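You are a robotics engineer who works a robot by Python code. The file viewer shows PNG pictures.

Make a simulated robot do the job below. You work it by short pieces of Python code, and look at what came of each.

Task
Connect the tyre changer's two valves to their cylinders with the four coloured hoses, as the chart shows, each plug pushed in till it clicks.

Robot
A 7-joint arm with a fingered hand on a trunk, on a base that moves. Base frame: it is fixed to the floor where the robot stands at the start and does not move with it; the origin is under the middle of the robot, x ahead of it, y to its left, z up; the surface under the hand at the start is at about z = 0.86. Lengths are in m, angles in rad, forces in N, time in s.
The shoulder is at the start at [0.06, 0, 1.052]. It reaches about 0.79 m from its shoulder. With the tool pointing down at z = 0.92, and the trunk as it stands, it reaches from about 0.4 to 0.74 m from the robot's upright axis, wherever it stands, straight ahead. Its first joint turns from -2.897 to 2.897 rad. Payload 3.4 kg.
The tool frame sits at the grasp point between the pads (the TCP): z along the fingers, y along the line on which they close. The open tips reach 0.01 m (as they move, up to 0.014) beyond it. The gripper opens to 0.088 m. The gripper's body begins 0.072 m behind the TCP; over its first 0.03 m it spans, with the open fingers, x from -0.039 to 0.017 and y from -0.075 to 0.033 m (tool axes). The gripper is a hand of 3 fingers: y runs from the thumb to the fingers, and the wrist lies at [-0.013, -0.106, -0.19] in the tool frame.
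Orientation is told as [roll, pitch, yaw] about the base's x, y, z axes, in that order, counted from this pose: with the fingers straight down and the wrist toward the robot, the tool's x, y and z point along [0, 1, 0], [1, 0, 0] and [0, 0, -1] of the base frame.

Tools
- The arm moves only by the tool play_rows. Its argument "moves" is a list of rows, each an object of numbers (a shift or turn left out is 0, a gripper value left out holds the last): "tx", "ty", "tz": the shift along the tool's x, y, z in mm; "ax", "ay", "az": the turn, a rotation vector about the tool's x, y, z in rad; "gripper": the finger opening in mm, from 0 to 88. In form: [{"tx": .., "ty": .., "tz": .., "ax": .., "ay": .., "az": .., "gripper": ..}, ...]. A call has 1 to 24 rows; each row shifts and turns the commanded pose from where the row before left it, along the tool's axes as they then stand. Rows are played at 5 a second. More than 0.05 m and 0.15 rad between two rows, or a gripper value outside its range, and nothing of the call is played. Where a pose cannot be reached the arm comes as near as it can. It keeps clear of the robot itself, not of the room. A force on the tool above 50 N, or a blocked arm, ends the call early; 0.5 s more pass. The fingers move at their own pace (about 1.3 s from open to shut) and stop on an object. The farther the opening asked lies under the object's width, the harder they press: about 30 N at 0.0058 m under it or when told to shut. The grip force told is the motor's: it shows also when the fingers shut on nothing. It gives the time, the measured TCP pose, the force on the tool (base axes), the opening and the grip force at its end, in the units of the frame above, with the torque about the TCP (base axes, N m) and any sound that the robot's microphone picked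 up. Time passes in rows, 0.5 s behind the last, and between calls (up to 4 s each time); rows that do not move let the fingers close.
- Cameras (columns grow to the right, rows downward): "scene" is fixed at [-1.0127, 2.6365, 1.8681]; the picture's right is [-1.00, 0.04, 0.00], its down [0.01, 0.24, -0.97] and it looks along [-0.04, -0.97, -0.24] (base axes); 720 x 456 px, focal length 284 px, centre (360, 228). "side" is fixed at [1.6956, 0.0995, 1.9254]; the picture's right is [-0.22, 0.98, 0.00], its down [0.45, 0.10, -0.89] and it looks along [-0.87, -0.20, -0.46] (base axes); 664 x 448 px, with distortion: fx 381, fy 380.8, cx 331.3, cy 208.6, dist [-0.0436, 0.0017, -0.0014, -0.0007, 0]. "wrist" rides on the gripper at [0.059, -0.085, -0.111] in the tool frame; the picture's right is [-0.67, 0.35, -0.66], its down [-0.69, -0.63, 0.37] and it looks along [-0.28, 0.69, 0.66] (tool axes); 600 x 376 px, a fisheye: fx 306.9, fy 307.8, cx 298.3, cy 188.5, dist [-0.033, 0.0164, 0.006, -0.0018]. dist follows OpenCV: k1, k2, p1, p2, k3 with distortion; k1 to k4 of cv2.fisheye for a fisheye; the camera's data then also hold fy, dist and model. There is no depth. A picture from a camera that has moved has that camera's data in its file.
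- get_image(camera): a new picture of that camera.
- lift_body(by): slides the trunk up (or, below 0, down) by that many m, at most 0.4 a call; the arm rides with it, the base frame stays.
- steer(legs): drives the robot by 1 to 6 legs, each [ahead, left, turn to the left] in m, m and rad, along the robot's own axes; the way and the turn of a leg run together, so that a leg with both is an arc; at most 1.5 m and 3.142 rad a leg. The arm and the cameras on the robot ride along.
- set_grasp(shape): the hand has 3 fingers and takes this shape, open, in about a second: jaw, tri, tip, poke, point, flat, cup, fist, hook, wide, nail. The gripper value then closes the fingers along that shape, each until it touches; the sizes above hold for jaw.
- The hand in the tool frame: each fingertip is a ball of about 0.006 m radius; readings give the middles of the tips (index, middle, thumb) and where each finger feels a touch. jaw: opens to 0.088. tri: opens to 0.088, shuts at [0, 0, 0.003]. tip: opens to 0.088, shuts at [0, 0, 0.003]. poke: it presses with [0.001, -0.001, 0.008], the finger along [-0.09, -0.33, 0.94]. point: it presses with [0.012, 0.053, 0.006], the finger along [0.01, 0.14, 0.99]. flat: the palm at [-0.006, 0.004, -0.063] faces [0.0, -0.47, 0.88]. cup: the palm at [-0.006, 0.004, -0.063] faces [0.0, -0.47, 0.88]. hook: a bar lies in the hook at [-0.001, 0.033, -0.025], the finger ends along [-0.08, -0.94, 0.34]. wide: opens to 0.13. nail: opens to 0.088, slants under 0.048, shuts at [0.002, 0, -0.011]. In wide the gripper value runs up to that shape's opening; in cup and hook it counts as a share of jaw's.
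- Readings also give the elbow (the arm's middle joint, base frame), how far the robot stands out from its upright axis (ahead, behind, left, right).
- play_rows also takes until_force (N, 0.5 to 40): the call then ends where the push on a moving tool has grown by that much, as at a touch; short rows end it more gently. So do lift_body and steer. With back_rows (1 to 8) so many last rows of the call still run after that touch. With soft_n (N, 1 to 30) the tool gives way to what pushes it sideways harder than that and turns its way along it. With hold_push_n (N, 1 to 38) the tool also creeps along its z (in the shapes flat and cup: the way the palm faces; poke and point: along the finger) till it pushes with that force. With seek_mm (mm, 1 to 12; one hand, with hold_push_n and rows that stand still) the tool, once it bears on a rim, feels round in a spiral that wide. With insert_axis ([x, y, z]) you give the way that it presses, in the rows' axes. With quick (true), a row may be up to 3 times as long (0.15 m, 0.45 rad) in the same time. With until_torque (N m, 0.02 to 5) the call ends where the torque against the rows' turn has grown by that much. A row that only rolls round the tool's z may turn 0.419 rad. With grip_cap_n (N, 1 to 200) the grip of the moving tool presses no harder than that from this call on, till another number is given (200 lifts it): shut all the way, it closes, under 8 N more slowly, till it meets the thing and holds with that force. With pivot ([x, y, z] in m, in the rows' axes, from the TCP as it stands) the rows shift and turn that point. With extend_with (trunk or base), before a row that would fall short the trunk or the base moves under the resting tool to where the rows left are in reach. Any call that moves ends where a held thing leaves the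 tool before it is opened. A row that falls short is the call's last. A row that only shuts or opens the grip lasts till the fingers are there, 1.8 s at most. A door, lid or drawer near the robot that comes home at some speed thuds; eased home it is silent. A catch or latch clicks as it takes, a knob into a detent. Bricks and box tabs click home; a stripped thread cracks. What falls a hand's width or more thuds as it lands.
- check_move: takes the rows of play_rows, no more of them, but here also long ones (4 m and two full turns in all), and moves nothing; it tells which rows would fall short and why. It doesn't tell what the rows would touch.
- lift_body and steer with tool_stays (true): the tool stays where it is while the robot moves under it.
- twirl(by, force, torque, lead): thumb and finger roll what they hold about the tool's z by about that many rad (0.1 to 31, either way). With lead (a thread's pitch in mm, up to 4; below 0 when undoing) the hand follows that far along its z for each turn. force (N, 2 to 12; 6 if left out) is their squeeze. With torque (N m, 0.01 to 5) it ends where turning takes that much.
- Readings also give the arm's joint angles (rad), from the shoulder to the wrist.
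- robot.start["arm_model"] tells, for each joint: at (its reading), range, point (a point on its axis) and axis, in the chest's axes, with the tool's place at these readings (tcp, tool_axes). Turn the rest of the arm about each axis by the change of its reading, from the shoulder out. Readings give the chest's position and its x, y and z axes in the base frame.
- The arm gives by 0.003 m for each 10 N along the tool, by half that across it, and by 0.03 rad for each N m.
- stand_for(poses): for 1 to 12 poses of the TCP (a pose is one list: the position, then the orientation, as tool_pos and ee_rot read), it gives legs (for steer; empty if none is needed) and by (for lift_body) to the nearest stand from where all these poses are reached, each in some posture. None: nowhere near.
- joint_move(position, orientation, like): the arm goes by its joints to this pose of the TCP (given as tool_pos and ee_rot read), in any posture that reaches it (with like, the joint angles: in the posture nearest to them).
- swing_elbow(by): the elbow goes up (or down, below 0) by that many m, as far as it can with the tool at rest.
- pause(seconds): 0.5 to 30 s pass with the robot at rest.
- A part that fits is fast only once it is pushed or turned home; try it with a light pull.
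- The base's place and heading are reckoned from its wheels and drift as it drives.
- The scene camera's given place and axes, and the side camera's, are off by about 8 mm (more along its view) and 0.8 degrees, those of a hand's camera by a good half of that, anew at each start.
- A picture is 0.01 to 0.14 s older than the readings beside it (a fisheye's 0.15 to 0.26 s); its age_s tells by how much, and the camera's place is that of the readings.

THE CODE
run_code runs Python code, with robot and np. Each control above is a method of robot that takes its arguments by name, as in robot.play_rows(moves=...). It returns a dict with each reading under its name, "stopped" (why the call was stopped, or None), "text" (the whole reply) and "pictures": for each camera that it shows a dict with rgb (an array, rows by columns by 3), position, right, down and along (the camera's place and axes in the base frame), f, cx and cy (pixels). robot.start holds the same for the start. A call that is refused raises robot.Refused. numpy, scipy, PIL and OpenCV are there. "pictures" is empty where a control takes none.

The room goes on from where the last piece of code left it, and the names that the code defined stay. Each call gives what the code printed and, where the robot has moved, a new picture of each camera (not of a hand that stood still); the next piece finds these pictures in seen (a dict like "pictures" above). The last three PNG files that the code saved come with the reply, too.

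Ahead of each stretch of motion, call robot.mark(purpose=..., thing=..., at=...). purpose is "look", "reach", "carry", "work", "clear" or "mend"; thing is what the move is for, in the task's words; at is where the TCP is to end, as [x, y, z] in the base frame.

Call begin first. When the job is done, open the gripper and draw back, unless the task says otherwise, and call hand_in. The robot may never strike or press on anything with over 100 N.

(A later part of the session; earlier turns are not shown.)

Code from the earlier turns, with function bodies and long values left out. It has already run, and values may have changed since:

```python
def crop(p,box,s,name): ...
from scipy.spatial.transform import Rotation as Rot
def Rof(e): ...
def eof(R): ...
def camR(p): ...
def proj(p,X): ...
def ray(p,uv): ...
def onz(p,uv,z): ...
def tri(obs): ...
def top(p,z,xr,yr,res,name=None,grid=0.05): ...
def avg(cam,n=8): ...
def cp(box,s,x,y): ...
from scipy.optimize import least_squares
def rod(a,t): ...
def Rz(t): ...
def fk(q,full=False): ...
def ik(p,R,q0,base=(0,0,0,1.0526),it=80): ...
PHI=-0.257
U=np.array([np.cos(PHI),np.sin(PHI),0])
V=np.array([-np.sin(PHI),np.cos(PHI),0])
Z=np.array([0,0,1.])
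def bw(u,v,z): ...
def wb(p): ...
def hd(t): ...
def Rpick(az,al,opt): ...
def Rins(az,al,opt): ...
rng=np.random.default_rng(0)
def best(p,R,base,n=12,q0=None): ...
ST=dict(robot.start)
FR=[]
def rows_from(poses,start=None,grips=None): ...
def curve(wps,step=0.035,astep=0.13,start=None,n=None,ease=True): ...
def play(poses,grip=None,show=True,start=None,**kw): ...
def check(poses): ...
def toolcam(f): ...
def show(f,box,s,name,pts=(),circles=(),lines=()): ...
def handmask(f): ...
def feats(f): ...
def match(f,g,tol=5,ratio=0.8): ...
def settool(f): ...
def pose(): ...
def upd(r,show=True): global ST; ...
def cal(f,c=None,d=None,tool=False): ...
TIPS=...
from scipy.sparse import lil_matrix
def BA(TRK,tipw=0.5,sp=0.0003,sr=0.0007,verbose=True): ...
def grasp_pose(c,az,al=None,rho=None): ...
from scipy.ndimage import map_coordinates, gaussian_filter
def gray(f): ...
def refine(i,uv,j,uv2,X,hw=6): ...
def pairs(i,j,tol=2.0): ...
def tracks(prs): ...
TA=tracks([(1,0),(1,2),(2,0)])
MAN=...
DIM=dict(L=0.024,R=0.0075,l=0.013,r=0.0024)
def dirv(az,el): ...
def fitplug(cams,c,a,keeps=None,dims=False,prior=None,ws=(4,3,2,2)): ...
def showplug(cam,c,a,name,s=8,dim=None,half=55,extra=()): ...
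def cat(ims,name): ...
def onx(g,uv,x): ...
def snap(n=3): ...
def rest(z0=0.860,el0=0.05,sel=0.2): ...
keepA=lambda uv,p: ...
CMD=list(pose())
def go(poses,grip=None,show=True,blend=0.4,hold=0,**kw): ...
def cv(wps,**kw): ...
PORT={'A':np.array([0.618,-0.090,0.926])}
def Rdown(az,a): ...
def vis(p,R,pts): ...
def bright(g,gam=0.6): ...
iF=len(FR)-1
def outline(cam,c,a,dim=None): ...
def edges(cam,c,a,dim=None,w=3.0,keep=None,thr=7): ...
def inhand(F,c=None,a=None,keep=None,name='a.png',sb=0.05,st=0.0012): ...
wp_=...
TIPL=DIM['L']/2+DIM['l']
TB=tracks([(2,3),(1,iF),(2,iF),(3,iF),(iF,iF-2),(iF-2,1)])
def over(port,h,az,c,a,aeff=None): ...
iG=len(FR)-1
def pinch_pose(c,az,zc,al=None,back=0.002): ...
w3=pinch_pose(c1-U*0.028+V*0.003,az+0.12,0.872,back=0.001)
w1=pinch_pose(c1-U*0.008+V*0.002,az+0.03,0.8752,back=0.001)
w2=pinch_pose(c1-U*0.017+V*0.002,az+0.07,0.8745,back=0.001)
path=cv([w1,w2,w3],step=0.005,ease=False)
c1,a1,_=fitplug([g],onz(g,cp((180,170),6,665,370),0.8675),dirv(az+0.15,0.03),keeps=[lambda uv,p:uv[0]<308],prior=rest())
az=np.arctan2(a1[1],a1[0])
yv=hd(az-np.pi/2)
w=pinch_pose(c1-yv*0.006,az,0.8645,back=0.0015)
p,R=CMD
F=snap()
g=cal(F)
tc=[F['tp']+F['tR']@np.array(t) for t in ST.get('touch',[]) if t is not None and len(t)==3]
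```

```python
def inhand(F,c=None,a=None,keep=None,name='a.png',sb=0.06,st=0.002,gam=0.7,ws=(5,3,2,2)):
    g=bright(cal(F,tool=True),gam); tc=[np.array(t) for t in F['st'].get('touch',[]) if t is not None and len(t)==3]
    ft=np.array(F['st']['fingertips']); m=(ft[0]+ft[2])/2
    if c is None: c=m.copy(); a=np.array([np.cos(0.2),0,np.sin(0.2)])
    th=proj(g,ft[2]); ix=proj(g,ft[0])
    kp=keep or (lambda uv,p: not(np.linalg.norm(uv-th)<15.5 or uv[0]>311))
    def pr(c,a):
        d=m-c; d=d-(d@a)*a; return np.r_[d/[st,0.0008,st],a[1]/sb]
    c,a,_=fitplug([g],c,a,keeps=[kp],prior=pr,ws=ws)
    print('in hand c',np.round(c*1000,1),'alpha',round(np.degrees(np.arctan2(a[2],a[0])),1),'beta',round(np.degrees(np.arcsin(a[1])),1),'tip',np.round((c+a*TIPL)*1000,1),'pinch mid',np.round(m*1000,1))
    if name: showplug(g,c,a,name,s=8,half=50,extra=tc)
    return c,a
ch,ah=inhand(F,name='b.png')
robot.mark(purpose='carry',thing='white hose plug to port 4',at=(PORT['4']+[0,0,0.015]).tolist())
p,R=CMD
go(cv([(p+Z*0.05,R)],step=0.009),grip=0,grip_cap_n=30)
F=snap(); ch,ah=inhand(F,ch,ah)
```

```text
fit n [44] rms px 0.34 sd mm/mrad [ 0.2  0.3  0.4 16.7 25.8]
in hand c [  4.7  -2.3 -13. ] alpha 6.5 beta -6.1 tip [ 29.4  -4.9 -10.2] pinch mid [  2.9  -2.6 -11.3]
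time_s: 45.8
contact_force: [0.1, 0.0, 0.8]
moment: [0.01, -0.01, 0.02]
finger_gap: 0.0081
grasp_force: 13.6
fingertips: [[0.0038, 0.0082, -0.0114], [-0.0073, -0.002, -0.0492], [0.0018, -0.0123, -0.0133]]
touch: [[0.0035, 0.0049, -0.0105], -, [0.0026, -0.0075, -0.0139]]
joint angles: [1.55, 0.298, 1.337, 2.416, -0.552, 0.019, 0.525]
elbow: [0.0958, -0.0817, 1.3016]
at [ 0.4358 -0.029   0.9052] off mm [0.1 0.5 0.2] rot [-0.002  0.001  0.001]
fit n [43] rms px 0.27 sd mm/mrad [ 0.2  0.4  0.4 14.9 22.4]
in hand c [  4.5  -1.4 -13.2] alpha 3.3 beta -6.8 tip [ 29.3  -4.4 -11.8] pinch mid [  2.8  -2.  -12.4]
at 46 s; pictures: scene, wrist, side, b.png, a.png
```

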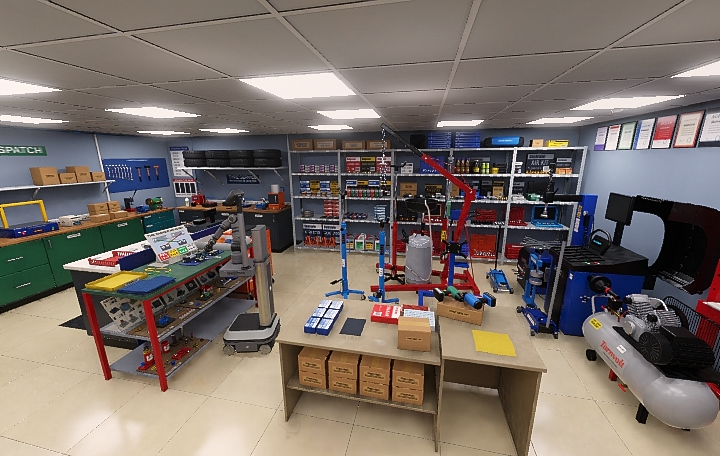

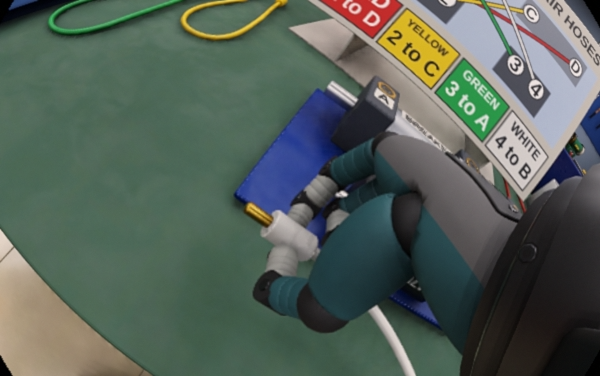

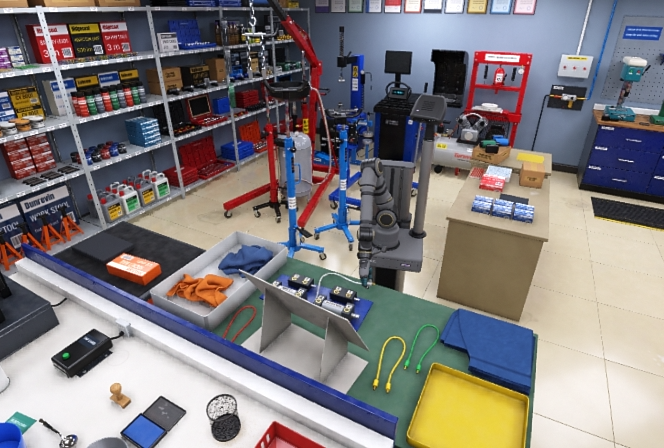

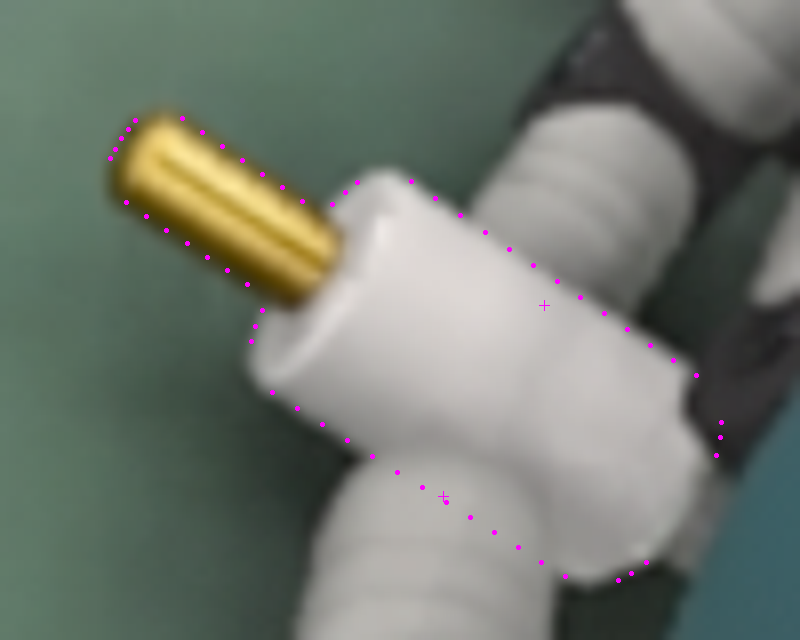

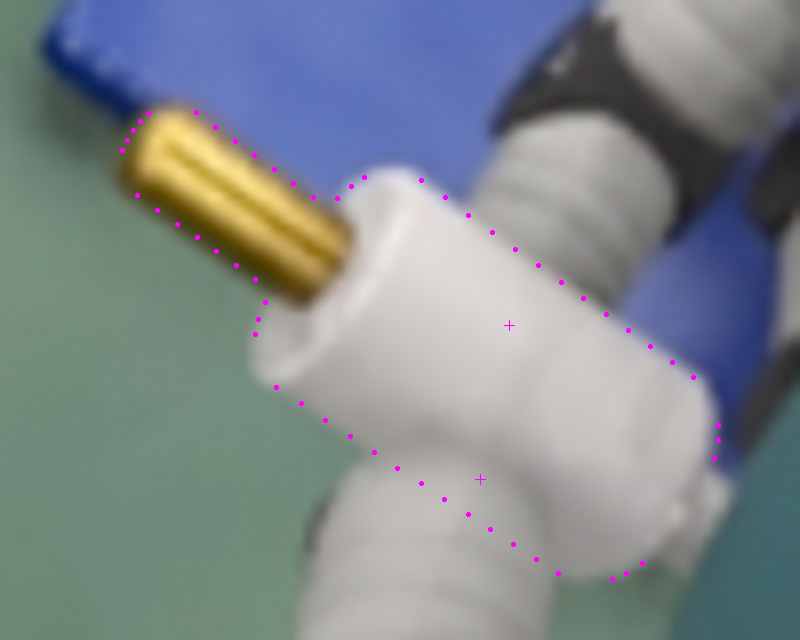

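```python
def plugpose(cw,R,c): return cw-R@c,R
def turnpath(R1,R2,a,s,lead=0.5):
    """orientation between R1 and R2: the roll about the plug's axis a (tool) runs ahead of the swing"""
    a1=R1@a; a2=R2@a; ax=np.cross(a1,a2); ang=np.arctan2(np.linalg.norm(ax),a1@a2); ax/=np.linalg.norm(ax)
    rv=Rot.from_matrix((rod(ax,ang)@R1).T@R2).as_rotvec(); tw=rv@a
    return rod(ax,ang*s)@R1@rod(a,tw*min(1,s**lead if lead<1 else s))
az4=PHI-np.radians(35); AE=np.radians(15)
ae=np.array([np.cos(AE),ah[1],np.sin(AE)]); ae/=np.linalg.norm(ae)
R2=Rdown(az4,ae); p,R1=CMD; c0=p+R1@ch; print(wb(c0))
way=[(bw(0.432,0.06,0.945),0.12),(bw(0.43,0.0,0.975),0.4),(bw(0.435,-0.08,0.99),0.75),(bw(0.45,-0.16,0.99),1.0)]
wps=[plugpose(q,turnpath(R1,R2,ah,s),ch) for q,s in way]
path=cv(wps,step=0.025,astep=0.12); print(len(path),vis(*wps[-1],PORT))
w4=over(PORT['4'],0.012,az4,ch,ah,AE); w5=over(PORT['4'],-0.013,az4,ch,ah,AE)
for w in wps+[w4,w5]: print('cam',np.round(wb(w[0]+w[1]@[0.063,-0.095,-0.121]),3),'wrist',np.round(wb(w[0]+w[1]@[-0.013,-0.106,-0.19]),3))
r=robot.check_move(moves=rows_from(path+[w4,w5],tuple(CMD))); print(r['text'])
```

```text
[0.42745682 0.08315157 0.91898449]
16 {'A': (311, 9, True), 'B': (258, 87, True), 'C': (214, 161, True), 'D': (167, 257, True), '1': (299, -32, False), '2': (265, 7, True), '3': (158, 173, True), '4': (127, 239, True)}
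cam [0.312 0.099 1.034] wrist [0.293 0.015 1.091]
cam [0.289 0.051 1.011] wrist [ 0.26  -0.007  1.091]
cam [ 0.285 -0.049  0.972] wrist [ 0.243 -0.068  1.065]
cam [ 0.301 -0.16   0.95 ] wrist [ 0.25  -0.149  1.04 ]
cam [ 0.38  -0.23   0.915] wrist [ 0.335 -0.212  1.006]
cam [ 0.38 -0.23  0.89] wrist [ 0.335 -0.212  0.981]
would fall short: row 5, 6, 7, 8, 9, 10, 11, 12, 13, 14, 15, 16 (row 5: joint 4 at its end (1 is at the shoulder); short by 0.019 m and 0.122 rad; another posture of the arm reaches the last pose; with extend_with the robot looks for a place from which the rows are in reach)
fingertips at the last pose, as now bent (base frame): [[0.467, -0.344, 0.918], [0.437, -0.325, 0.938], [0.45, -0.356, 0.92]]
at 46 s; pictures: scene, wrist, side
```

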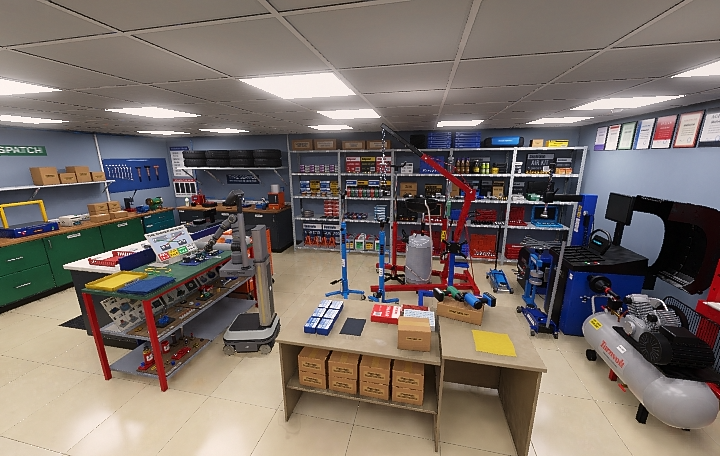

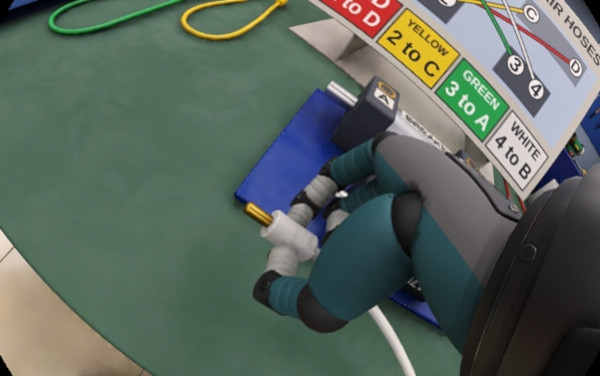

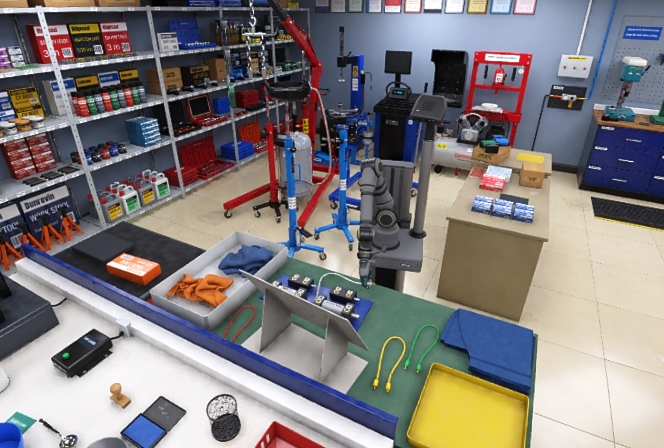

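```python
az4=PHI-np.radians(42); R2=Rdown(az4,ae)
way=[(bw(0.455,0.065,0.948),0.12),(bw(0.478,0.0,0.978),0.4),(bw(0.485,-0.08,0.99),0.75),(bw(0.49,-0.17,0.985),1.0)]
wps=[plugpose(q,turnpath(R1,R2,ah,s,0.6),ch) for q,s in way]
path=cv(wps,step=0.025,astep=0.12); print(len(path),vis(*wps[-1],PORT))
w4=over(PORT['4'],0.012,az4,ch,ah,AE); w5=over(PORT['4'],-0.013,az4,ch,ah,AE)
r=robot.check_move(moves=rows_from(path+[w4,w5],tuple(CMD))); print(r['text'])
if 'every row is in reach' in r['text']:
    go(path)
    F=snap(); ch,ah=inhand(F,ch,ah); crop(bright(F,.8),(0,0,600,376),2,'b.png'); crop(avg('side',2),(250,225,390,325),8,'c.png')
```

```text
16 {'A': (344, -34, False), 'B': (283, 49, True), 'C': (232, 133, True), 'D': (177, 242, True), '1': (334, -89, False), '2': (295, -47, False), '3': (161, 152, True), '4': (126, 231, True)}
every row is in reach
fingertips at the last pose, as now bent (base frame): [[0.466, -0.346, 0.918], [0.44, -0.323, 0.939], [0.449, -0.356, 0.921]]
time_s: 49.5
contact_force: [0.3, 0.2, 0.5]
moment: [0.01, 0.05, -0.01]
finger_gap: 0.0079
grasp_force: 13.3
fingertips: [[0.0035, 0.0075, -0.0105], [-0.0073, -0.002, -0.0492], [0.0051, -0.012, -0.0129]]
touch: [[0.0029, 0.0037, -0.0126], -, [0.0029, -0.0078, -0.0127]]
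joint angles: [2.702, -1.002, 1.799, 2.375, -0.332, -1.395, -0.281]
elbow: [0.2788, 0.0661, 1.1885]
at [ 0.4385 -0.3003  0.9864] off mm [-0.5 -0.2  0.4] rot [-0.     0.001 -0.001]
fit n [22] rms px 0.47 sd mm/mrad [ 0.4  0.7  0.8 14.8 23.5]
in hand c [  4.3  -1.8 -13.5] alpha -5.4 beta -9.4 tip [ 28.9  -5.9 -15.8] pinch mid [  4.3  -2.3 -11.7]
at 49 s; pictures: scene, wrist, side, a.png, b.png, c.png
```

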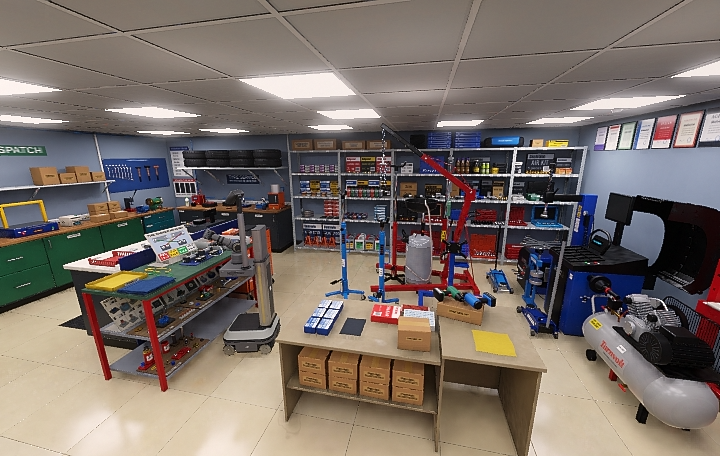

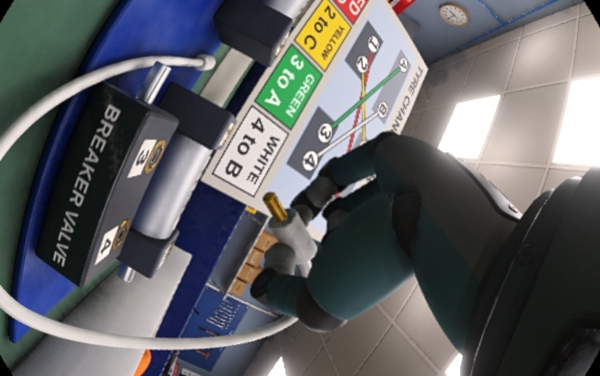

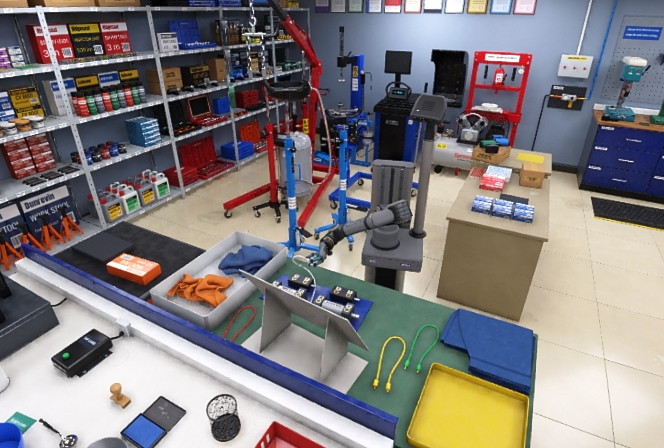

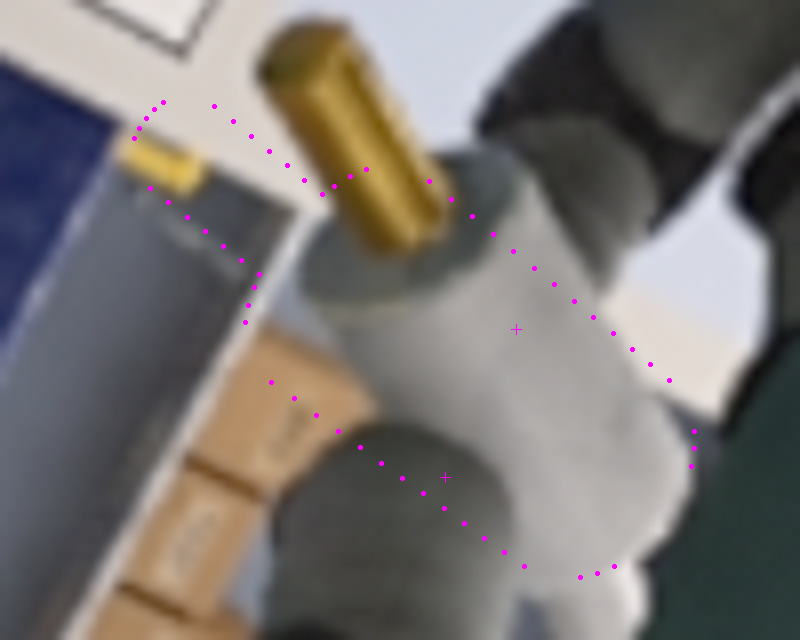

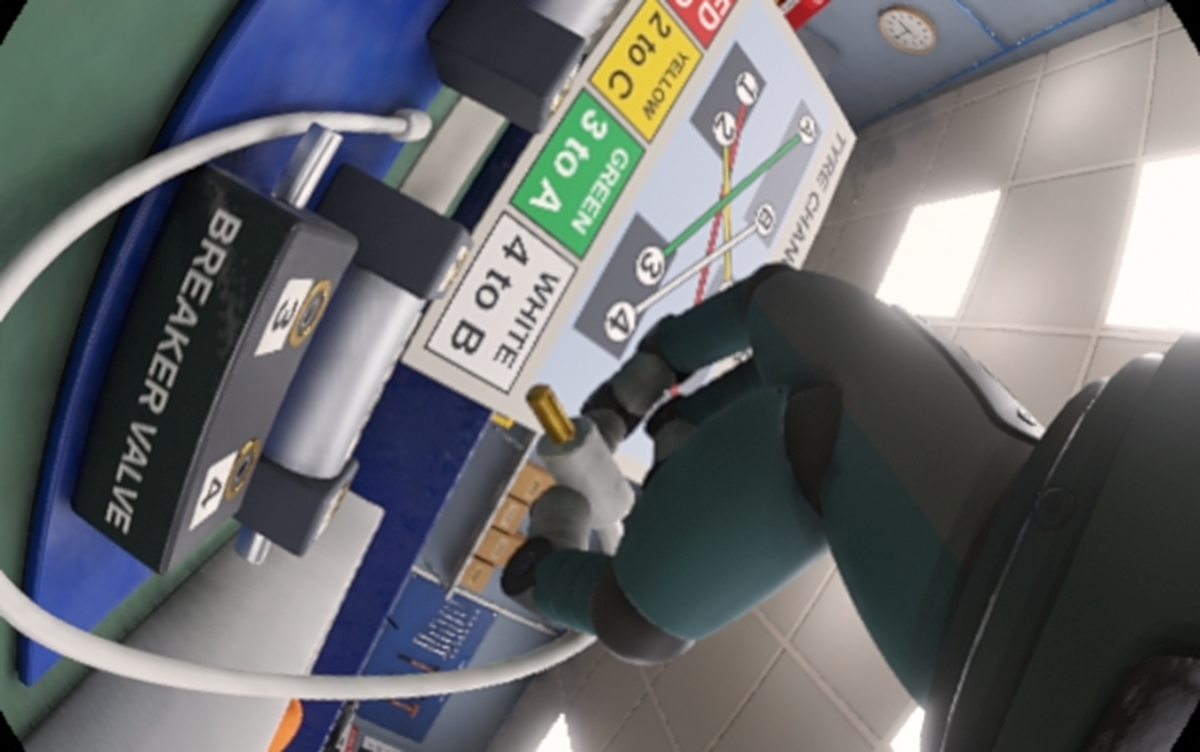

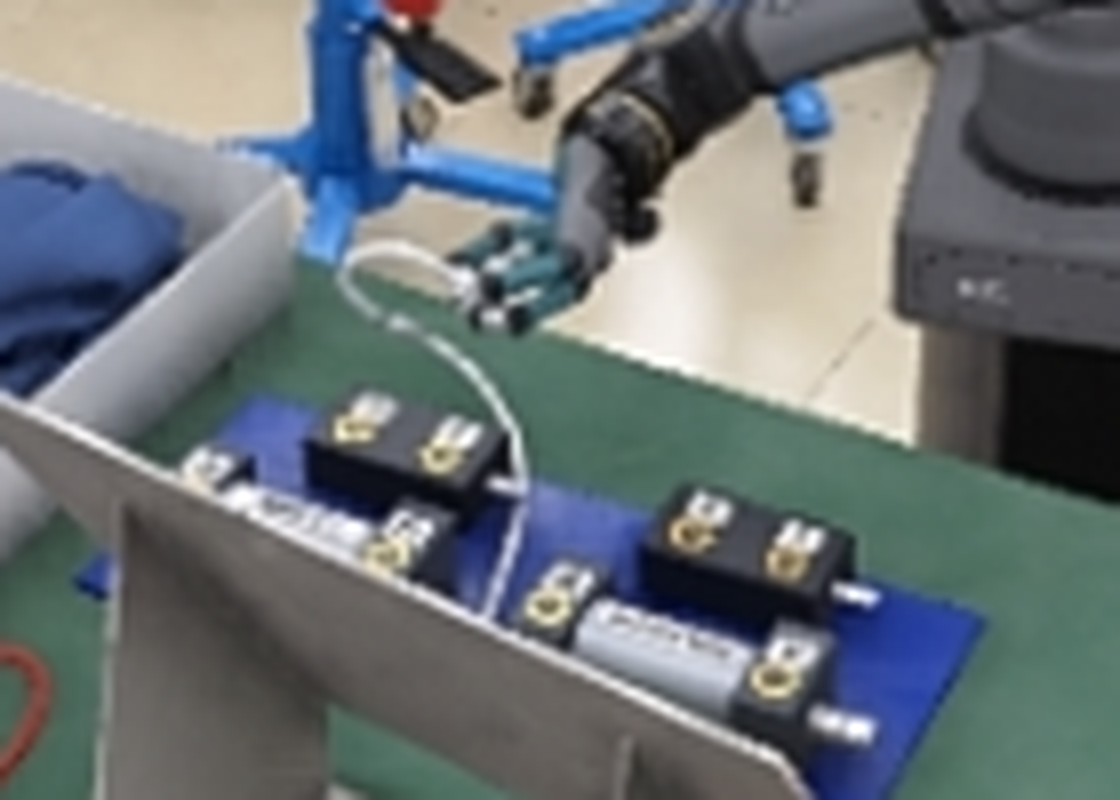

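```python
def avec(al,be): al,be=np.radians([al,be]); return np.array([np.cos(al)*np.cos(be),np.sin(be),np.sin(al)*np.cos(be)])
def init_from_tip(F,uv):
    """plug pose in the hand from the pixel of the pin's end: the axis runs through the pinch"""
    g=cal(F,tool=True); ft=np.array(F['st']['fingertips']); m=(ft[0]+ft[2])/2; d=ray(g,uv); o=g['position']
    ts=np.linspace(0.08,0.2,600); Xs=o+ts[:,None]*d; e=((np.linalg.norm(Xs-m,axis=1)-TIPL-0.001)/0.002)**2+((Xs[:,1]-m[1])/0.003)**2
    T=Xs[np.argmin(e)]; a=(T-m)/np.linalg.norm(T-m); return T-a*TIPL,a
c_,a_=init_from_tip(F,cp((0,0),2,536,393)); print(c_,a_)
ch,ah=inhand(F,c_,a_,ws=(3,2,2))
iH=len(FR)-1
show(bright(cal(F),.7),(100,120,200,270),8,'b.png',pts=list(PORT.values()))
```

```text
[ 0.00509639 -0.00225809 -0.0121244 ] [ 0.88247501 -0.00896319 -0.47027387]
fit n [32] rms px 0.42 sd mm/mrad [ 0.3  0.6  0.7 13.5 13.3]
in hand c [  4.3  -1.7 -12.3] alpha -24.9 beta 2.4 tip [ 27.   -0.7 -22.8] pinch mid [  4.3  -2.3 -11.7]
at 49 s; pictures: a.png, b.png
```

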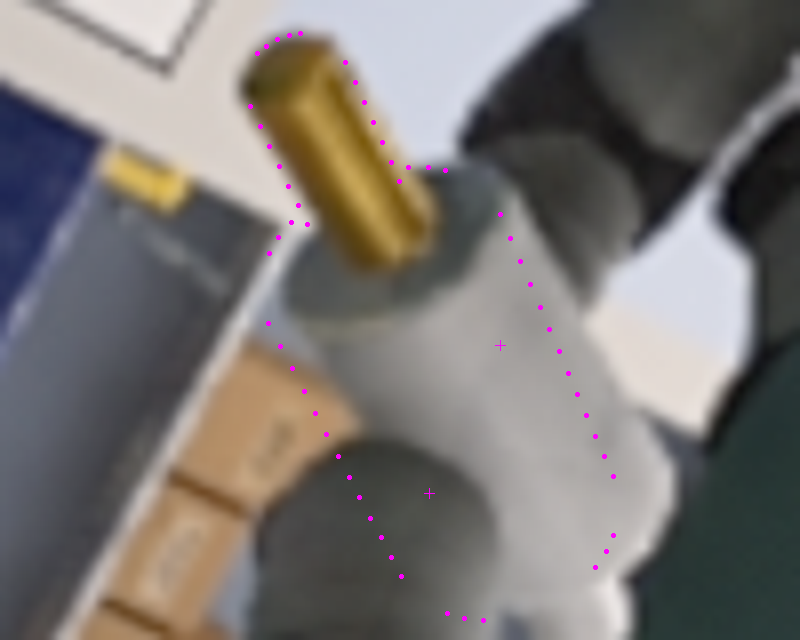

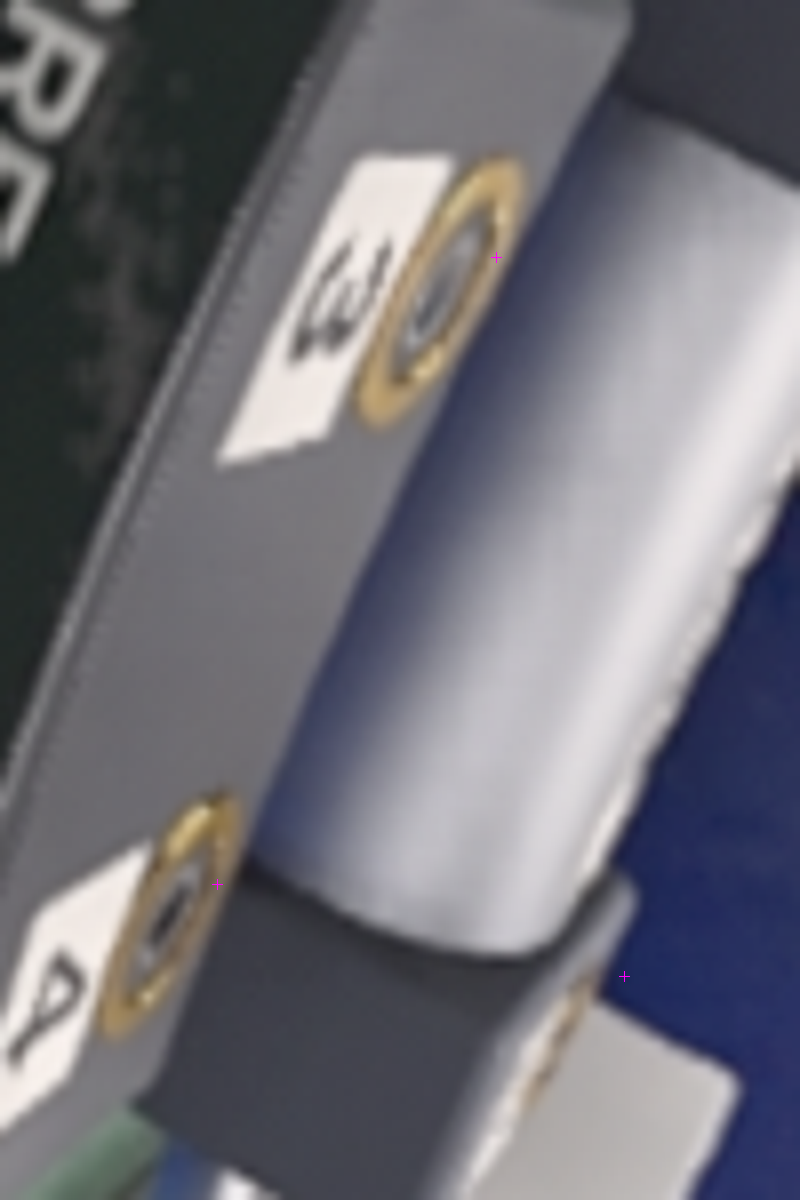

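```python
print(len(FR),iF,iG,iH)
def ring(cam,X,Ro=0.0098,w=3.0,it=3):
    """fit the brass ring's outer edge; returns the centre's pixel"""
    im=cam['rgb'].astype(float); ye=(im[...,0]+im[...,1])/2-im[...,2]; ye=ye/(im.mean(2)+40)*150
    ts=np.arange(-w,w+.01,.25); th=np.linspace(0,2*np.pi,48,endpoint=False); N=np.c_[np.cos(th),np.sin(th),0*th]
    uv0=proj(cam,X+Ro*N); c0=proj(cam,X); tg=np.roll(uv0,-1,0)-np.roll(uv0,1,0); nn=np.c_[tg[:,1],-tg[:,0]]; nn/=np.linalg.norm(nn,axis=1)[:,None]; nn*=np.sign(((uv0-c0)*nn).sum(1))[:,None]
    x=np.array([0,0,0.]); 
    for k in range(it):
        uv=c0+(uv0-c0)*(1+x[2])+x[:2]; A=[];b=[]
        for i in range(48):
            q=uv[i]+ts[:,None]*nn[i]; g=-np.gradient(gaussian_filter(map_coordinates(ye,q.T[::-1],order=1,mode='nearest'),2))*4; j=np.argmax(g)
            if g[j]>6 and 0<j<len(ts)-1: A.append([*nn[i],(uv0[i]-c0)@nn[i]]); b.append(ts[j])
        A=np.array(A);b=np.array(b); x=x+least_squares(lambda d:A@d-b,np.zeros(3),loss='cauchy',f_scale=0.4).x
    return c0+x[:2],Ro*(1+x[2]),len(b)
def ringat(i,uv,z):
    g=cal(FR[i]); X=onz(g,uv,z); 
    # scale by range from the known port
    return ring(g,X)
OBS={k:[(iF,wp_[k])] for k in PORT}
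OBS['A']=list(MAN[0])+[(iG,cp((0,0),2,607,218))]
i14=iF+1
OBS['B']+=[(i14,cp((130,150),6,385,338))]; OBS['C']+=[(i14,cp((130,150),6,338,710))]; OBS['D']+=[(i14,cp((130,150),6,320,935)),(iH,cp((100,120),8,558,1040))]
OBS['2']+=[(i14,cp((0,0),1,15,325))]
OBS['3']+=[(iH,cp((100,120),8,440,292))]; OBS['4']+=[(iH,cp((100,120),8,172,916))]
for k in 'AB1234':
    for j,(i,uv) in enumerate(OBS[k]):
        g=cal(FR[i]); d=ray(g,uv); X_=g['position']+d*np.linalg.norm(PORT[k]-g['position'])
        try:
            q,Ro,n=ring(g,X_); print(k,i,np.round(q-uv,1),round(Ro*1000,1),n)
            if n>24 and np.linalg.norm(q-uv)<2: OBS[k][j]=(i,q)
        except Exception as e: print(k,i,'fail')
TC=tracks([(iF,i14),(iF,iG),(iG,iH),(i14,iH),(iF,iH),(iG,1),(iG,iG+1)])
```

```text
23 13 15 22
A 0 [0.5 0.4] 11.7 48
A 1 [ 0.3 -0. ] 10.9 48
A 13 [ 0.3 -0.1] 11.2 48
A 15 [0.  0.5] 11.5 48
B 13 [-0.  -0.4] 12.0 48
B 14 [-0.4 -0.5] 11.3 48
1 13 [-0.1  0.2] 11.1 48
2 13 [-0.2  0. ] 11.5 48
2 14 [-1.1 -0.3] 11.8 38
3 13 [-0.7  0.6] 13.7 39
3 22 [ 0.7 -1.1] 11.6 48
4 13 [-0.9  1.2] 13.5 41
4 22 [ 2.4 -4.8] 13.7 41
(13, 14) 60; (13, 15) 54; (15, 22) 62; (14, 22) 10; (13, 22) 17; (15, 1) 63; (15, 16) 142;
at 49 s; pictures: none, as the robot has not moved
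```

```python
import time; t0=time.time()
sub=lambda T,n: [T[i] for i in rng.permutation(len(T))[:n]]
PK=[k for k in PORT if len(OBS[k])>1]
c,X,D=BA(sub(TA,100)+sub(TB,200)+sub(TC,300)+[OBS[k] for k in PK],0.1,sp=0.0007,sr=0.0015); print(time.time()-t0)
print({k:np.round(v*1000,1).tolist() for k,v in D.items()})
CAL=c; DEV=D
for k,x in zip(PK,X[-len(PK):]): print(k,np.round(x,4),np.round((x-PORT[k])*1000,1),np.round(wb(x),4),[np.round(proj(cal(FR[i],d=D[i]),x)-uv,1).tolist() for i,uv in OBS[k]]); PORT[k]=x
```

```text
cal [ 0.11  5.75 -2.2  -1.9  -5.88 10.65] sd [0.5  1.16 0.62 1.48 1.69 1.15] cost 256.3 n 2746 1887
frame devs [0.84 2.98 2.24 1.2  2.03 1.5 ]
tips px [1.5 4.1 1.  3.3 3.5 7.8 0.7 7.1 1.3 3.  1.9 4.4]
12.992721796035767
{0: [0.2, -0.6, 0.6, -0.6, 0.6, -0.6], 1: [0.1, 0.5, -0.9, -0.1, 1.4, 1.5], 2: [0.8, 0.9, -0.8, 0.6, 0.7, 0.3], 3: [-0.4, -0.2, -0.0, 0.5, -0.1, 0.9], 11: [-0.7, -1.2, 0.0, 0.1, -0.8, -0.7], 13: [0.1, 2.0, 0.6, -0.9, 0.8, 0.3], 14: [-0.6, -3.0, -2.2, -0.0, 0.9, -1.1], 15: [0.3, -0.1, 0.8, -0.3, -2.0, 0.6], 16: [-0.2, 0.7, 1.0, -0.5, -1.3, -0.7], 22: [0.3, 0.9, 0.9, 1.2, -1.8, 0.6]}
A [ 0.6187 -0.0874  0.927 ] [ 3.5 -0.1 -1.7] [0.6206 0.0727 0.927 ] [[0.1, 0.2], [0.2, 0.0], [-0.2, -0.2], [0.0, -0.2]]
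B [ 0.5938 -0.2076  0.9259] [ 4.4 -3.  -2.8] [ 0.627  -0.0498  0.9259] [[0.0, 0.0], [-0.0, -0.0]]
C [ 0.574  -0.2996  0.9259] [ 3.6 -7.9 -2.7] [ 0.6313 -0.1439  0.9259] [[0.0, 0.2], [0.0, -0.1]]
D [ 0.5477 -0.4111  0.9269] [  4.9 -11.5  -4.4] [ 0.6342 -0.2584  0.9269] [[0.1, -0.2], [-0.1, 0.1], [0.0, 0.0]]
2 [ 0.4982 -0.15    0.9071] [3.5 3.3 0.3] [ 0.52   -0.0184  0.9071] [[0.3, 0.6], [-0.1, -0.1]]
3 [ 0.4651 -0.2982  0.9046] [ 2.5 -1.2 -2.5] [ 0.5256 -0.1702  0.9046] [[0.2, 0.0], [-0.1, -0.0]]
4 [ 0.4535 -0.3491  0.905 ] [ 1.8 -1.3 -2.5] [ 0.5274 -0.2223  0.905 ] [[0.4, 0.1], [-0.1, -0.1]]
at 49 s; pictures: none, as the robot has not moved
```

```python
import inspect
def BA(TRK,tipw=0.5,sp=0.001,sr=0.002,verbose=True,loose=(),fixcal=False):
    fs=sorted({i for t in TRK for i,_ in t}); fi={k:i for i,k in enumerate(fs)}
    X0=np.array([tri([(cal(FR[i],d=DEV.get(i)),uv) for i,uv in t])[0] for t in TRK])
    by={k:([],[]) for k in fs}
    for j,t in enumerate(TRK):
        for i,uv in t: by[i][0].append(j); by[i][1].append(uv)
    nF=len(fs); o=6+6*nF; SG=np.array([np.array([sp,sp,sp,sr,sr,sr])*(6 if k in loose else 1) for k in fs])
    def res(x):
        c=x[:6]; D=x[6:o].reshape(-1,6); X=x[o:].reshape(-1,3)
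        r=[(c-CAL)/1e-5 if fixcal else c/[.004,.004,.004,.008,.008,.008],(D/SG).ravel()]
        for k in fs:
            e=(proj(cal(FR[k],c,D[fi[k]]),X[by[k][0]])-by[k][1]).ravel()/0.3
            r.append(np.sign(e)*np.sqrt(2*np.log1p(e*e/2)))
        for k,t,uv in TIPS: r.append((proj(cal(FR[k],c,tool=True),t)-uv)*tipw)
        return np.concatenate(r)
    x0=np.r_[CAL,np.concatenate([DEV.get(k,np.zeros(6)) for k in fs]),X0.ravel()]; m=len(res(x0)); S=lil_matrix((m,len(x0)),dtype=int); S[:,:6]=1
    for i in range(6*nF): S[6+i,6+i]=1
    row=o
    for k in fs:
        for j in by[k][0]:
            S[row:row+2,6+6*fi[k]:12+6*fi[k]]=1; S[row:row+2,o+3*j:o+3*j+3]=1; row+=2
    from scipy.optimize._numdiff import approx_derivative, group_columns
    from scipy.sparse.linalg import spsolve; from scipy import sparse
    S=S.tocsr(); gr=group_columns(S); x=x0; lam=1e-6; r=res(x)
    for it in range(60):
        J=approx_derivative(res,x,sparsity=(S,gr),method='2-point'); H=(J.T@J).tocsc(); g=J.T@r
        while lam<1e6:
            dx=-spsolve((H+sparse.diags(lam*H.diagonal()+1e-3)).tocsc(),g); r2=res(x+dx)
            if r2@r2<r@r: break
            lam*=10
        else: break
        dn=r@r-r2@r2; x=x+dx; r=r2; lam=max(lam/10,1e-10)
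        if dn<1e-3: break
    if verbose: print('cal',np.round(x[:6]*1000,2),'cost',round(r@r,1),'n',m,len(x),'tips px',np.round(r[-2*len(TIPS):]/max(tipw,1e-9),1))
    return x[:6],x[o:].reshape(-1,3),dict(zip(fs,x[6:o].reshape(-1,6)))
for k in 'B1234':
    for j,(i,uv) in enumerate(OBS[k]):
        g=cal(FR[i]); d=ray(g,uv); X_=g['position']+d*np.linalg.norm(PORT[k]-g['position'])
        q,Ro,n=ring(g,X_,0.0112,w=2); print(k,i,np.round(q-uv,1),round(Ro*1000,1),n)
        if n>24 and np.linalg.norm(q-uv)<1.5: OBS[k][j]=(i,q)
TIPS+=[(6,np.array([0.0019,0.0159,-0.0109]),cp((200,150),6,613,405)),(6,np.array([0.0019,-0.0175,-0.013]),cp((200,150),6,486,700))]
TT=sub(TA,100)+sub(TB,200)+TC
c,X,D=BA(TT+[OBS[k] for k in PK],0.5,loose=(14,)); CAL=c; DEV=D
print({k:np.round(v*1000,1).tolist() for k,v in D.items()})
for k,x in zip(PK,X[-len(PK):]): print(k,np.round(x,4),np.round((x-PORT[k])*1000,1),np.round(wb(x),4)); PORT[k]=x
def init2(F,uvt,uvf):
    g=cal(F,tool=True); ft=np.array(F['st']['fingertips']); m=(ft[0]+ft[2])/2
    def res(x):
        c=x[:3]; a=avec(*x[3:]); d=m-c
        return np.r_[proj(g,c+a*TIPL)-uvt,proj(g,c+a*DIM['L']/2)-uvf,d/[0.003,0.001,0.003],x[4]/6]
    s=least_squares(res,np.r_[m,0,0],x_scale=[1e-3]*3+[3,3]); return s.x[:3],avec(*s.x[3:])
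F=FR[iH]; show(bright(cal(F),.7),(250,180,330,280),11,'b.png')
```

```text
B 13 [-0.   0.3] 11.9 48
B 14 [-0.1  0.4] 11.2 48
1 13 [ 0. -0.] 11.0 48
2 13 [0.1 0.2] 11.1 48
2 14 [ 0.3 -0.1] 11.1 38
3 13 [-0.3  0.5] 13.8 40
3 22 [-0.1  0.2] 11.4 48
4 13 [-0.3  0.5] 14.2 36
4 22 [-0.2 -0.1] 10.8 48
cal [-1.09  2.93 -4.37  0.37 -5.82 10.48] cost 284.4 n 2790 1914 tips px [-0.2 -0.3 -0.9 -1.1  1.8  1.7 -0.9 -0.5 -0.6 -0.6  0.2  0.9  1.  -1.6
 -0.4  1.5]
{0: [0.1, -0.0, 0.2, 0.0, 0.4, 0.2], 1: [0.2, 0.8, -0.5, -0.1, 1.9, 1.3], 2: [0.9, 1.0, -0.5, 0.4, 0.5, -0.2], 3: [-0.5, -0.1, 0.0, -0.2, -0.2, 0.7], 11: [-1.0, -1.2, -0.0, -0.4, -1.2, -0.2], 13: [0.2, -0.1, -0.6, -0.8, 1.9, 0.5], 14: [-0.4, -6.5, -3.8, 0.1, 1.7, -0.7], 15: [0.2, -0.9, 0.6, -0.3, -2.1, -0.2], 16: [-0.6, 0.4, 0.7, 0.1, -0.6, -1.5], 22: [0.5, 0.3, 0.0, 1.3, -1.5, -1.1]}
A [ 0.6164 -0.089   0.9271] [-2.3 -1.6  0.1] [0.6187 0.0706 0.9271]
B [ 0.5905 -0.2078  0.9266] [-3.2 -0.3  0.7] [ 0.6239 -0.0509  0.9266]
C [ 0.5711 -0.3004  0.9263] [-2.9 -0.8  0.4] [ 0.6287 -0.1454  0.9263]
D [ 0.5448 -0.4131  0.9271] [-2.9 -2.1  0.2] [ 0.6319 -0.2611  0.9271]
2 [ 0.4946 -0.1543  0.906 ] [-3.6 -4.3 -1.2] [ 0.5176 -0.0235  0.906 ]
3 [ 0.4608 -0.2991  0.9052] [-4.3 -0.9  0.6] [ 0.5217 -0.1721  0.9052]
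4 [ 0.4491 -0.3494  0.9055] [-4.5 -0.4  0.5] [ 0.5231 -0.2238  0.9055]
at 49 s; pictures: b.png
```

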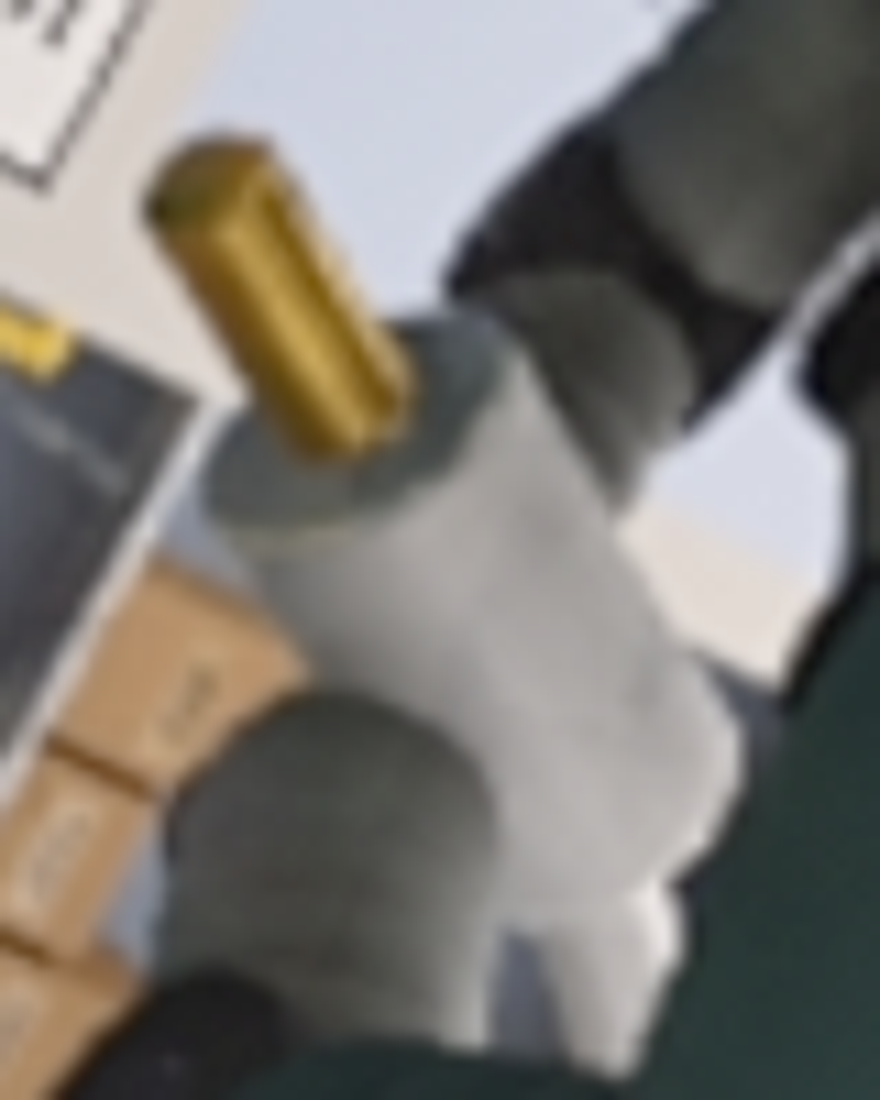

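```python
c_,a_=init2(F,cp((250,180),11,208,180),cp((250,180),11,360,432)); print(c_,a_)
ch,ah=inhand(F,c_,a_,ws=(2.5,2,1.5),st=0.003,sb=0.1)
p,R=pose(); print('plug axis in bench frame',wb(R@ah),'tilt',np.degrees(np.arccos(-(R@ah)[2])),'tip',wb(p+R@(ch+ah*TIPL)))
```

```text
[ 0.00339978 -0.00192644 -0.01473846] [ 0.93738924  0.01774902 -0.34783097]
fit n [39] rms px 0.28 sd mm/mrad [ 0.3  0.5  0.5 11.  11.3]
in hand c [  3.6  -1.3 -14.7] alpha -18.6 beta 1.2 tip [ 27.3  -0.8 -22.6] pinch mid [  4.3  -2.3 -11.7]
plug axis in bench frame [-0.31714023  0.46901429 -0.82428616] tilt 34.48381491912489 tip [ 0.48073716 -0.15776089  0.96600862]
at 49 s; pictures: a.png
```

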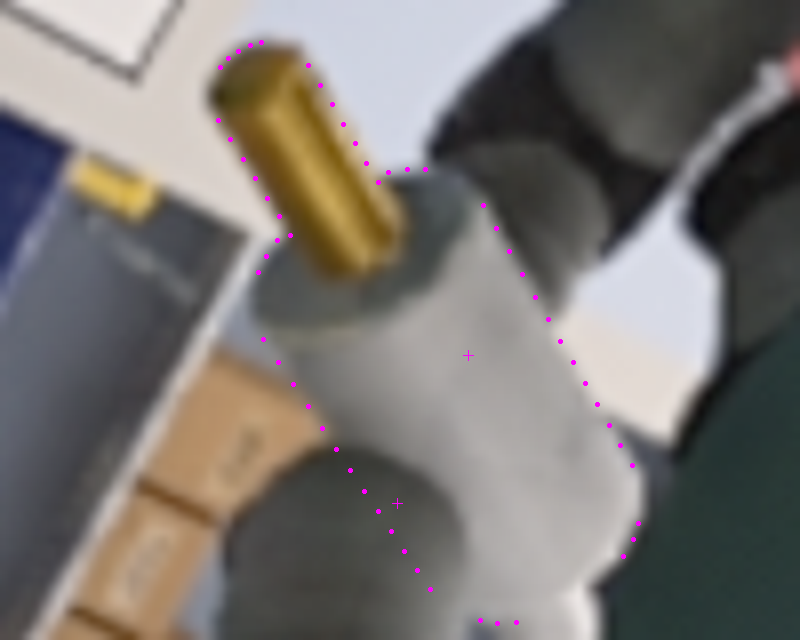

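```python
AE=np.radians(13); R2=Rdown(az4,avec(13,0))
def tip_pose(X,R): return X-R@(ch+ah*TIPL),R
w=tip_pose(PORT['4']+Z*0.016,R2)
path=cv([(w[0]+Z*0.018+bw(-0.012,0.02,0),R2),w],step=0.016,astep=0.06); print(len(path))
go(path,hold=2)
F=snap(); ch,ah=inhand(F,ch,ah,ws=(4,2,1.5),st=0.003,sb=0.1); show(bright(cal(F),.7),(120,60,360,330),4,'b.png',pts=list(PORT.values()))
```

```text
7
time_s: 51.3
contact_force: [-0.2, 0.1, -0.6]
moment: [0.01, -0.01, -0.03]
finger_gap: 0.0
grasp_force: 20.9
fingertips: [[0.0035, 0.0006, -0.0119], [-0.0071, -0.0022, -0.0505], [0.0029, -0.0067, -0.0112]]
touch: [-, [-0.0037, -0.0003, -0.0291], -]
joint angles: [2.859, -1.461, 1.752, 2.122, -0.166, -1.457, -0.059]
elbow: [0.317, 0.0387, 1.0777]
out of reach, approached as far as the arm can: row 6 (row 6: joint 1, 2 at its end (1 is at the shoulder); short by 0.014 m and 0.0 rad)
at [ 0.4624 -0.357   0.9564] off mm [-2.8 15.6 13.4] rot [ 0.     0.005 -0.003]
fit n [14] rms px 0.3 sd mm/mrad [ 0.4  0.7  0.8 25.9 24.4]
in hand c [  3.5  -2.9 -14.4] alpha -23.6 beta 0.9 tip [ 26.5  -2.5 -24.4] pinch mid [  3.2  -3.1 -11.6]
at 52 s; pictures: scene, wrist, side, a.png, b.png
```

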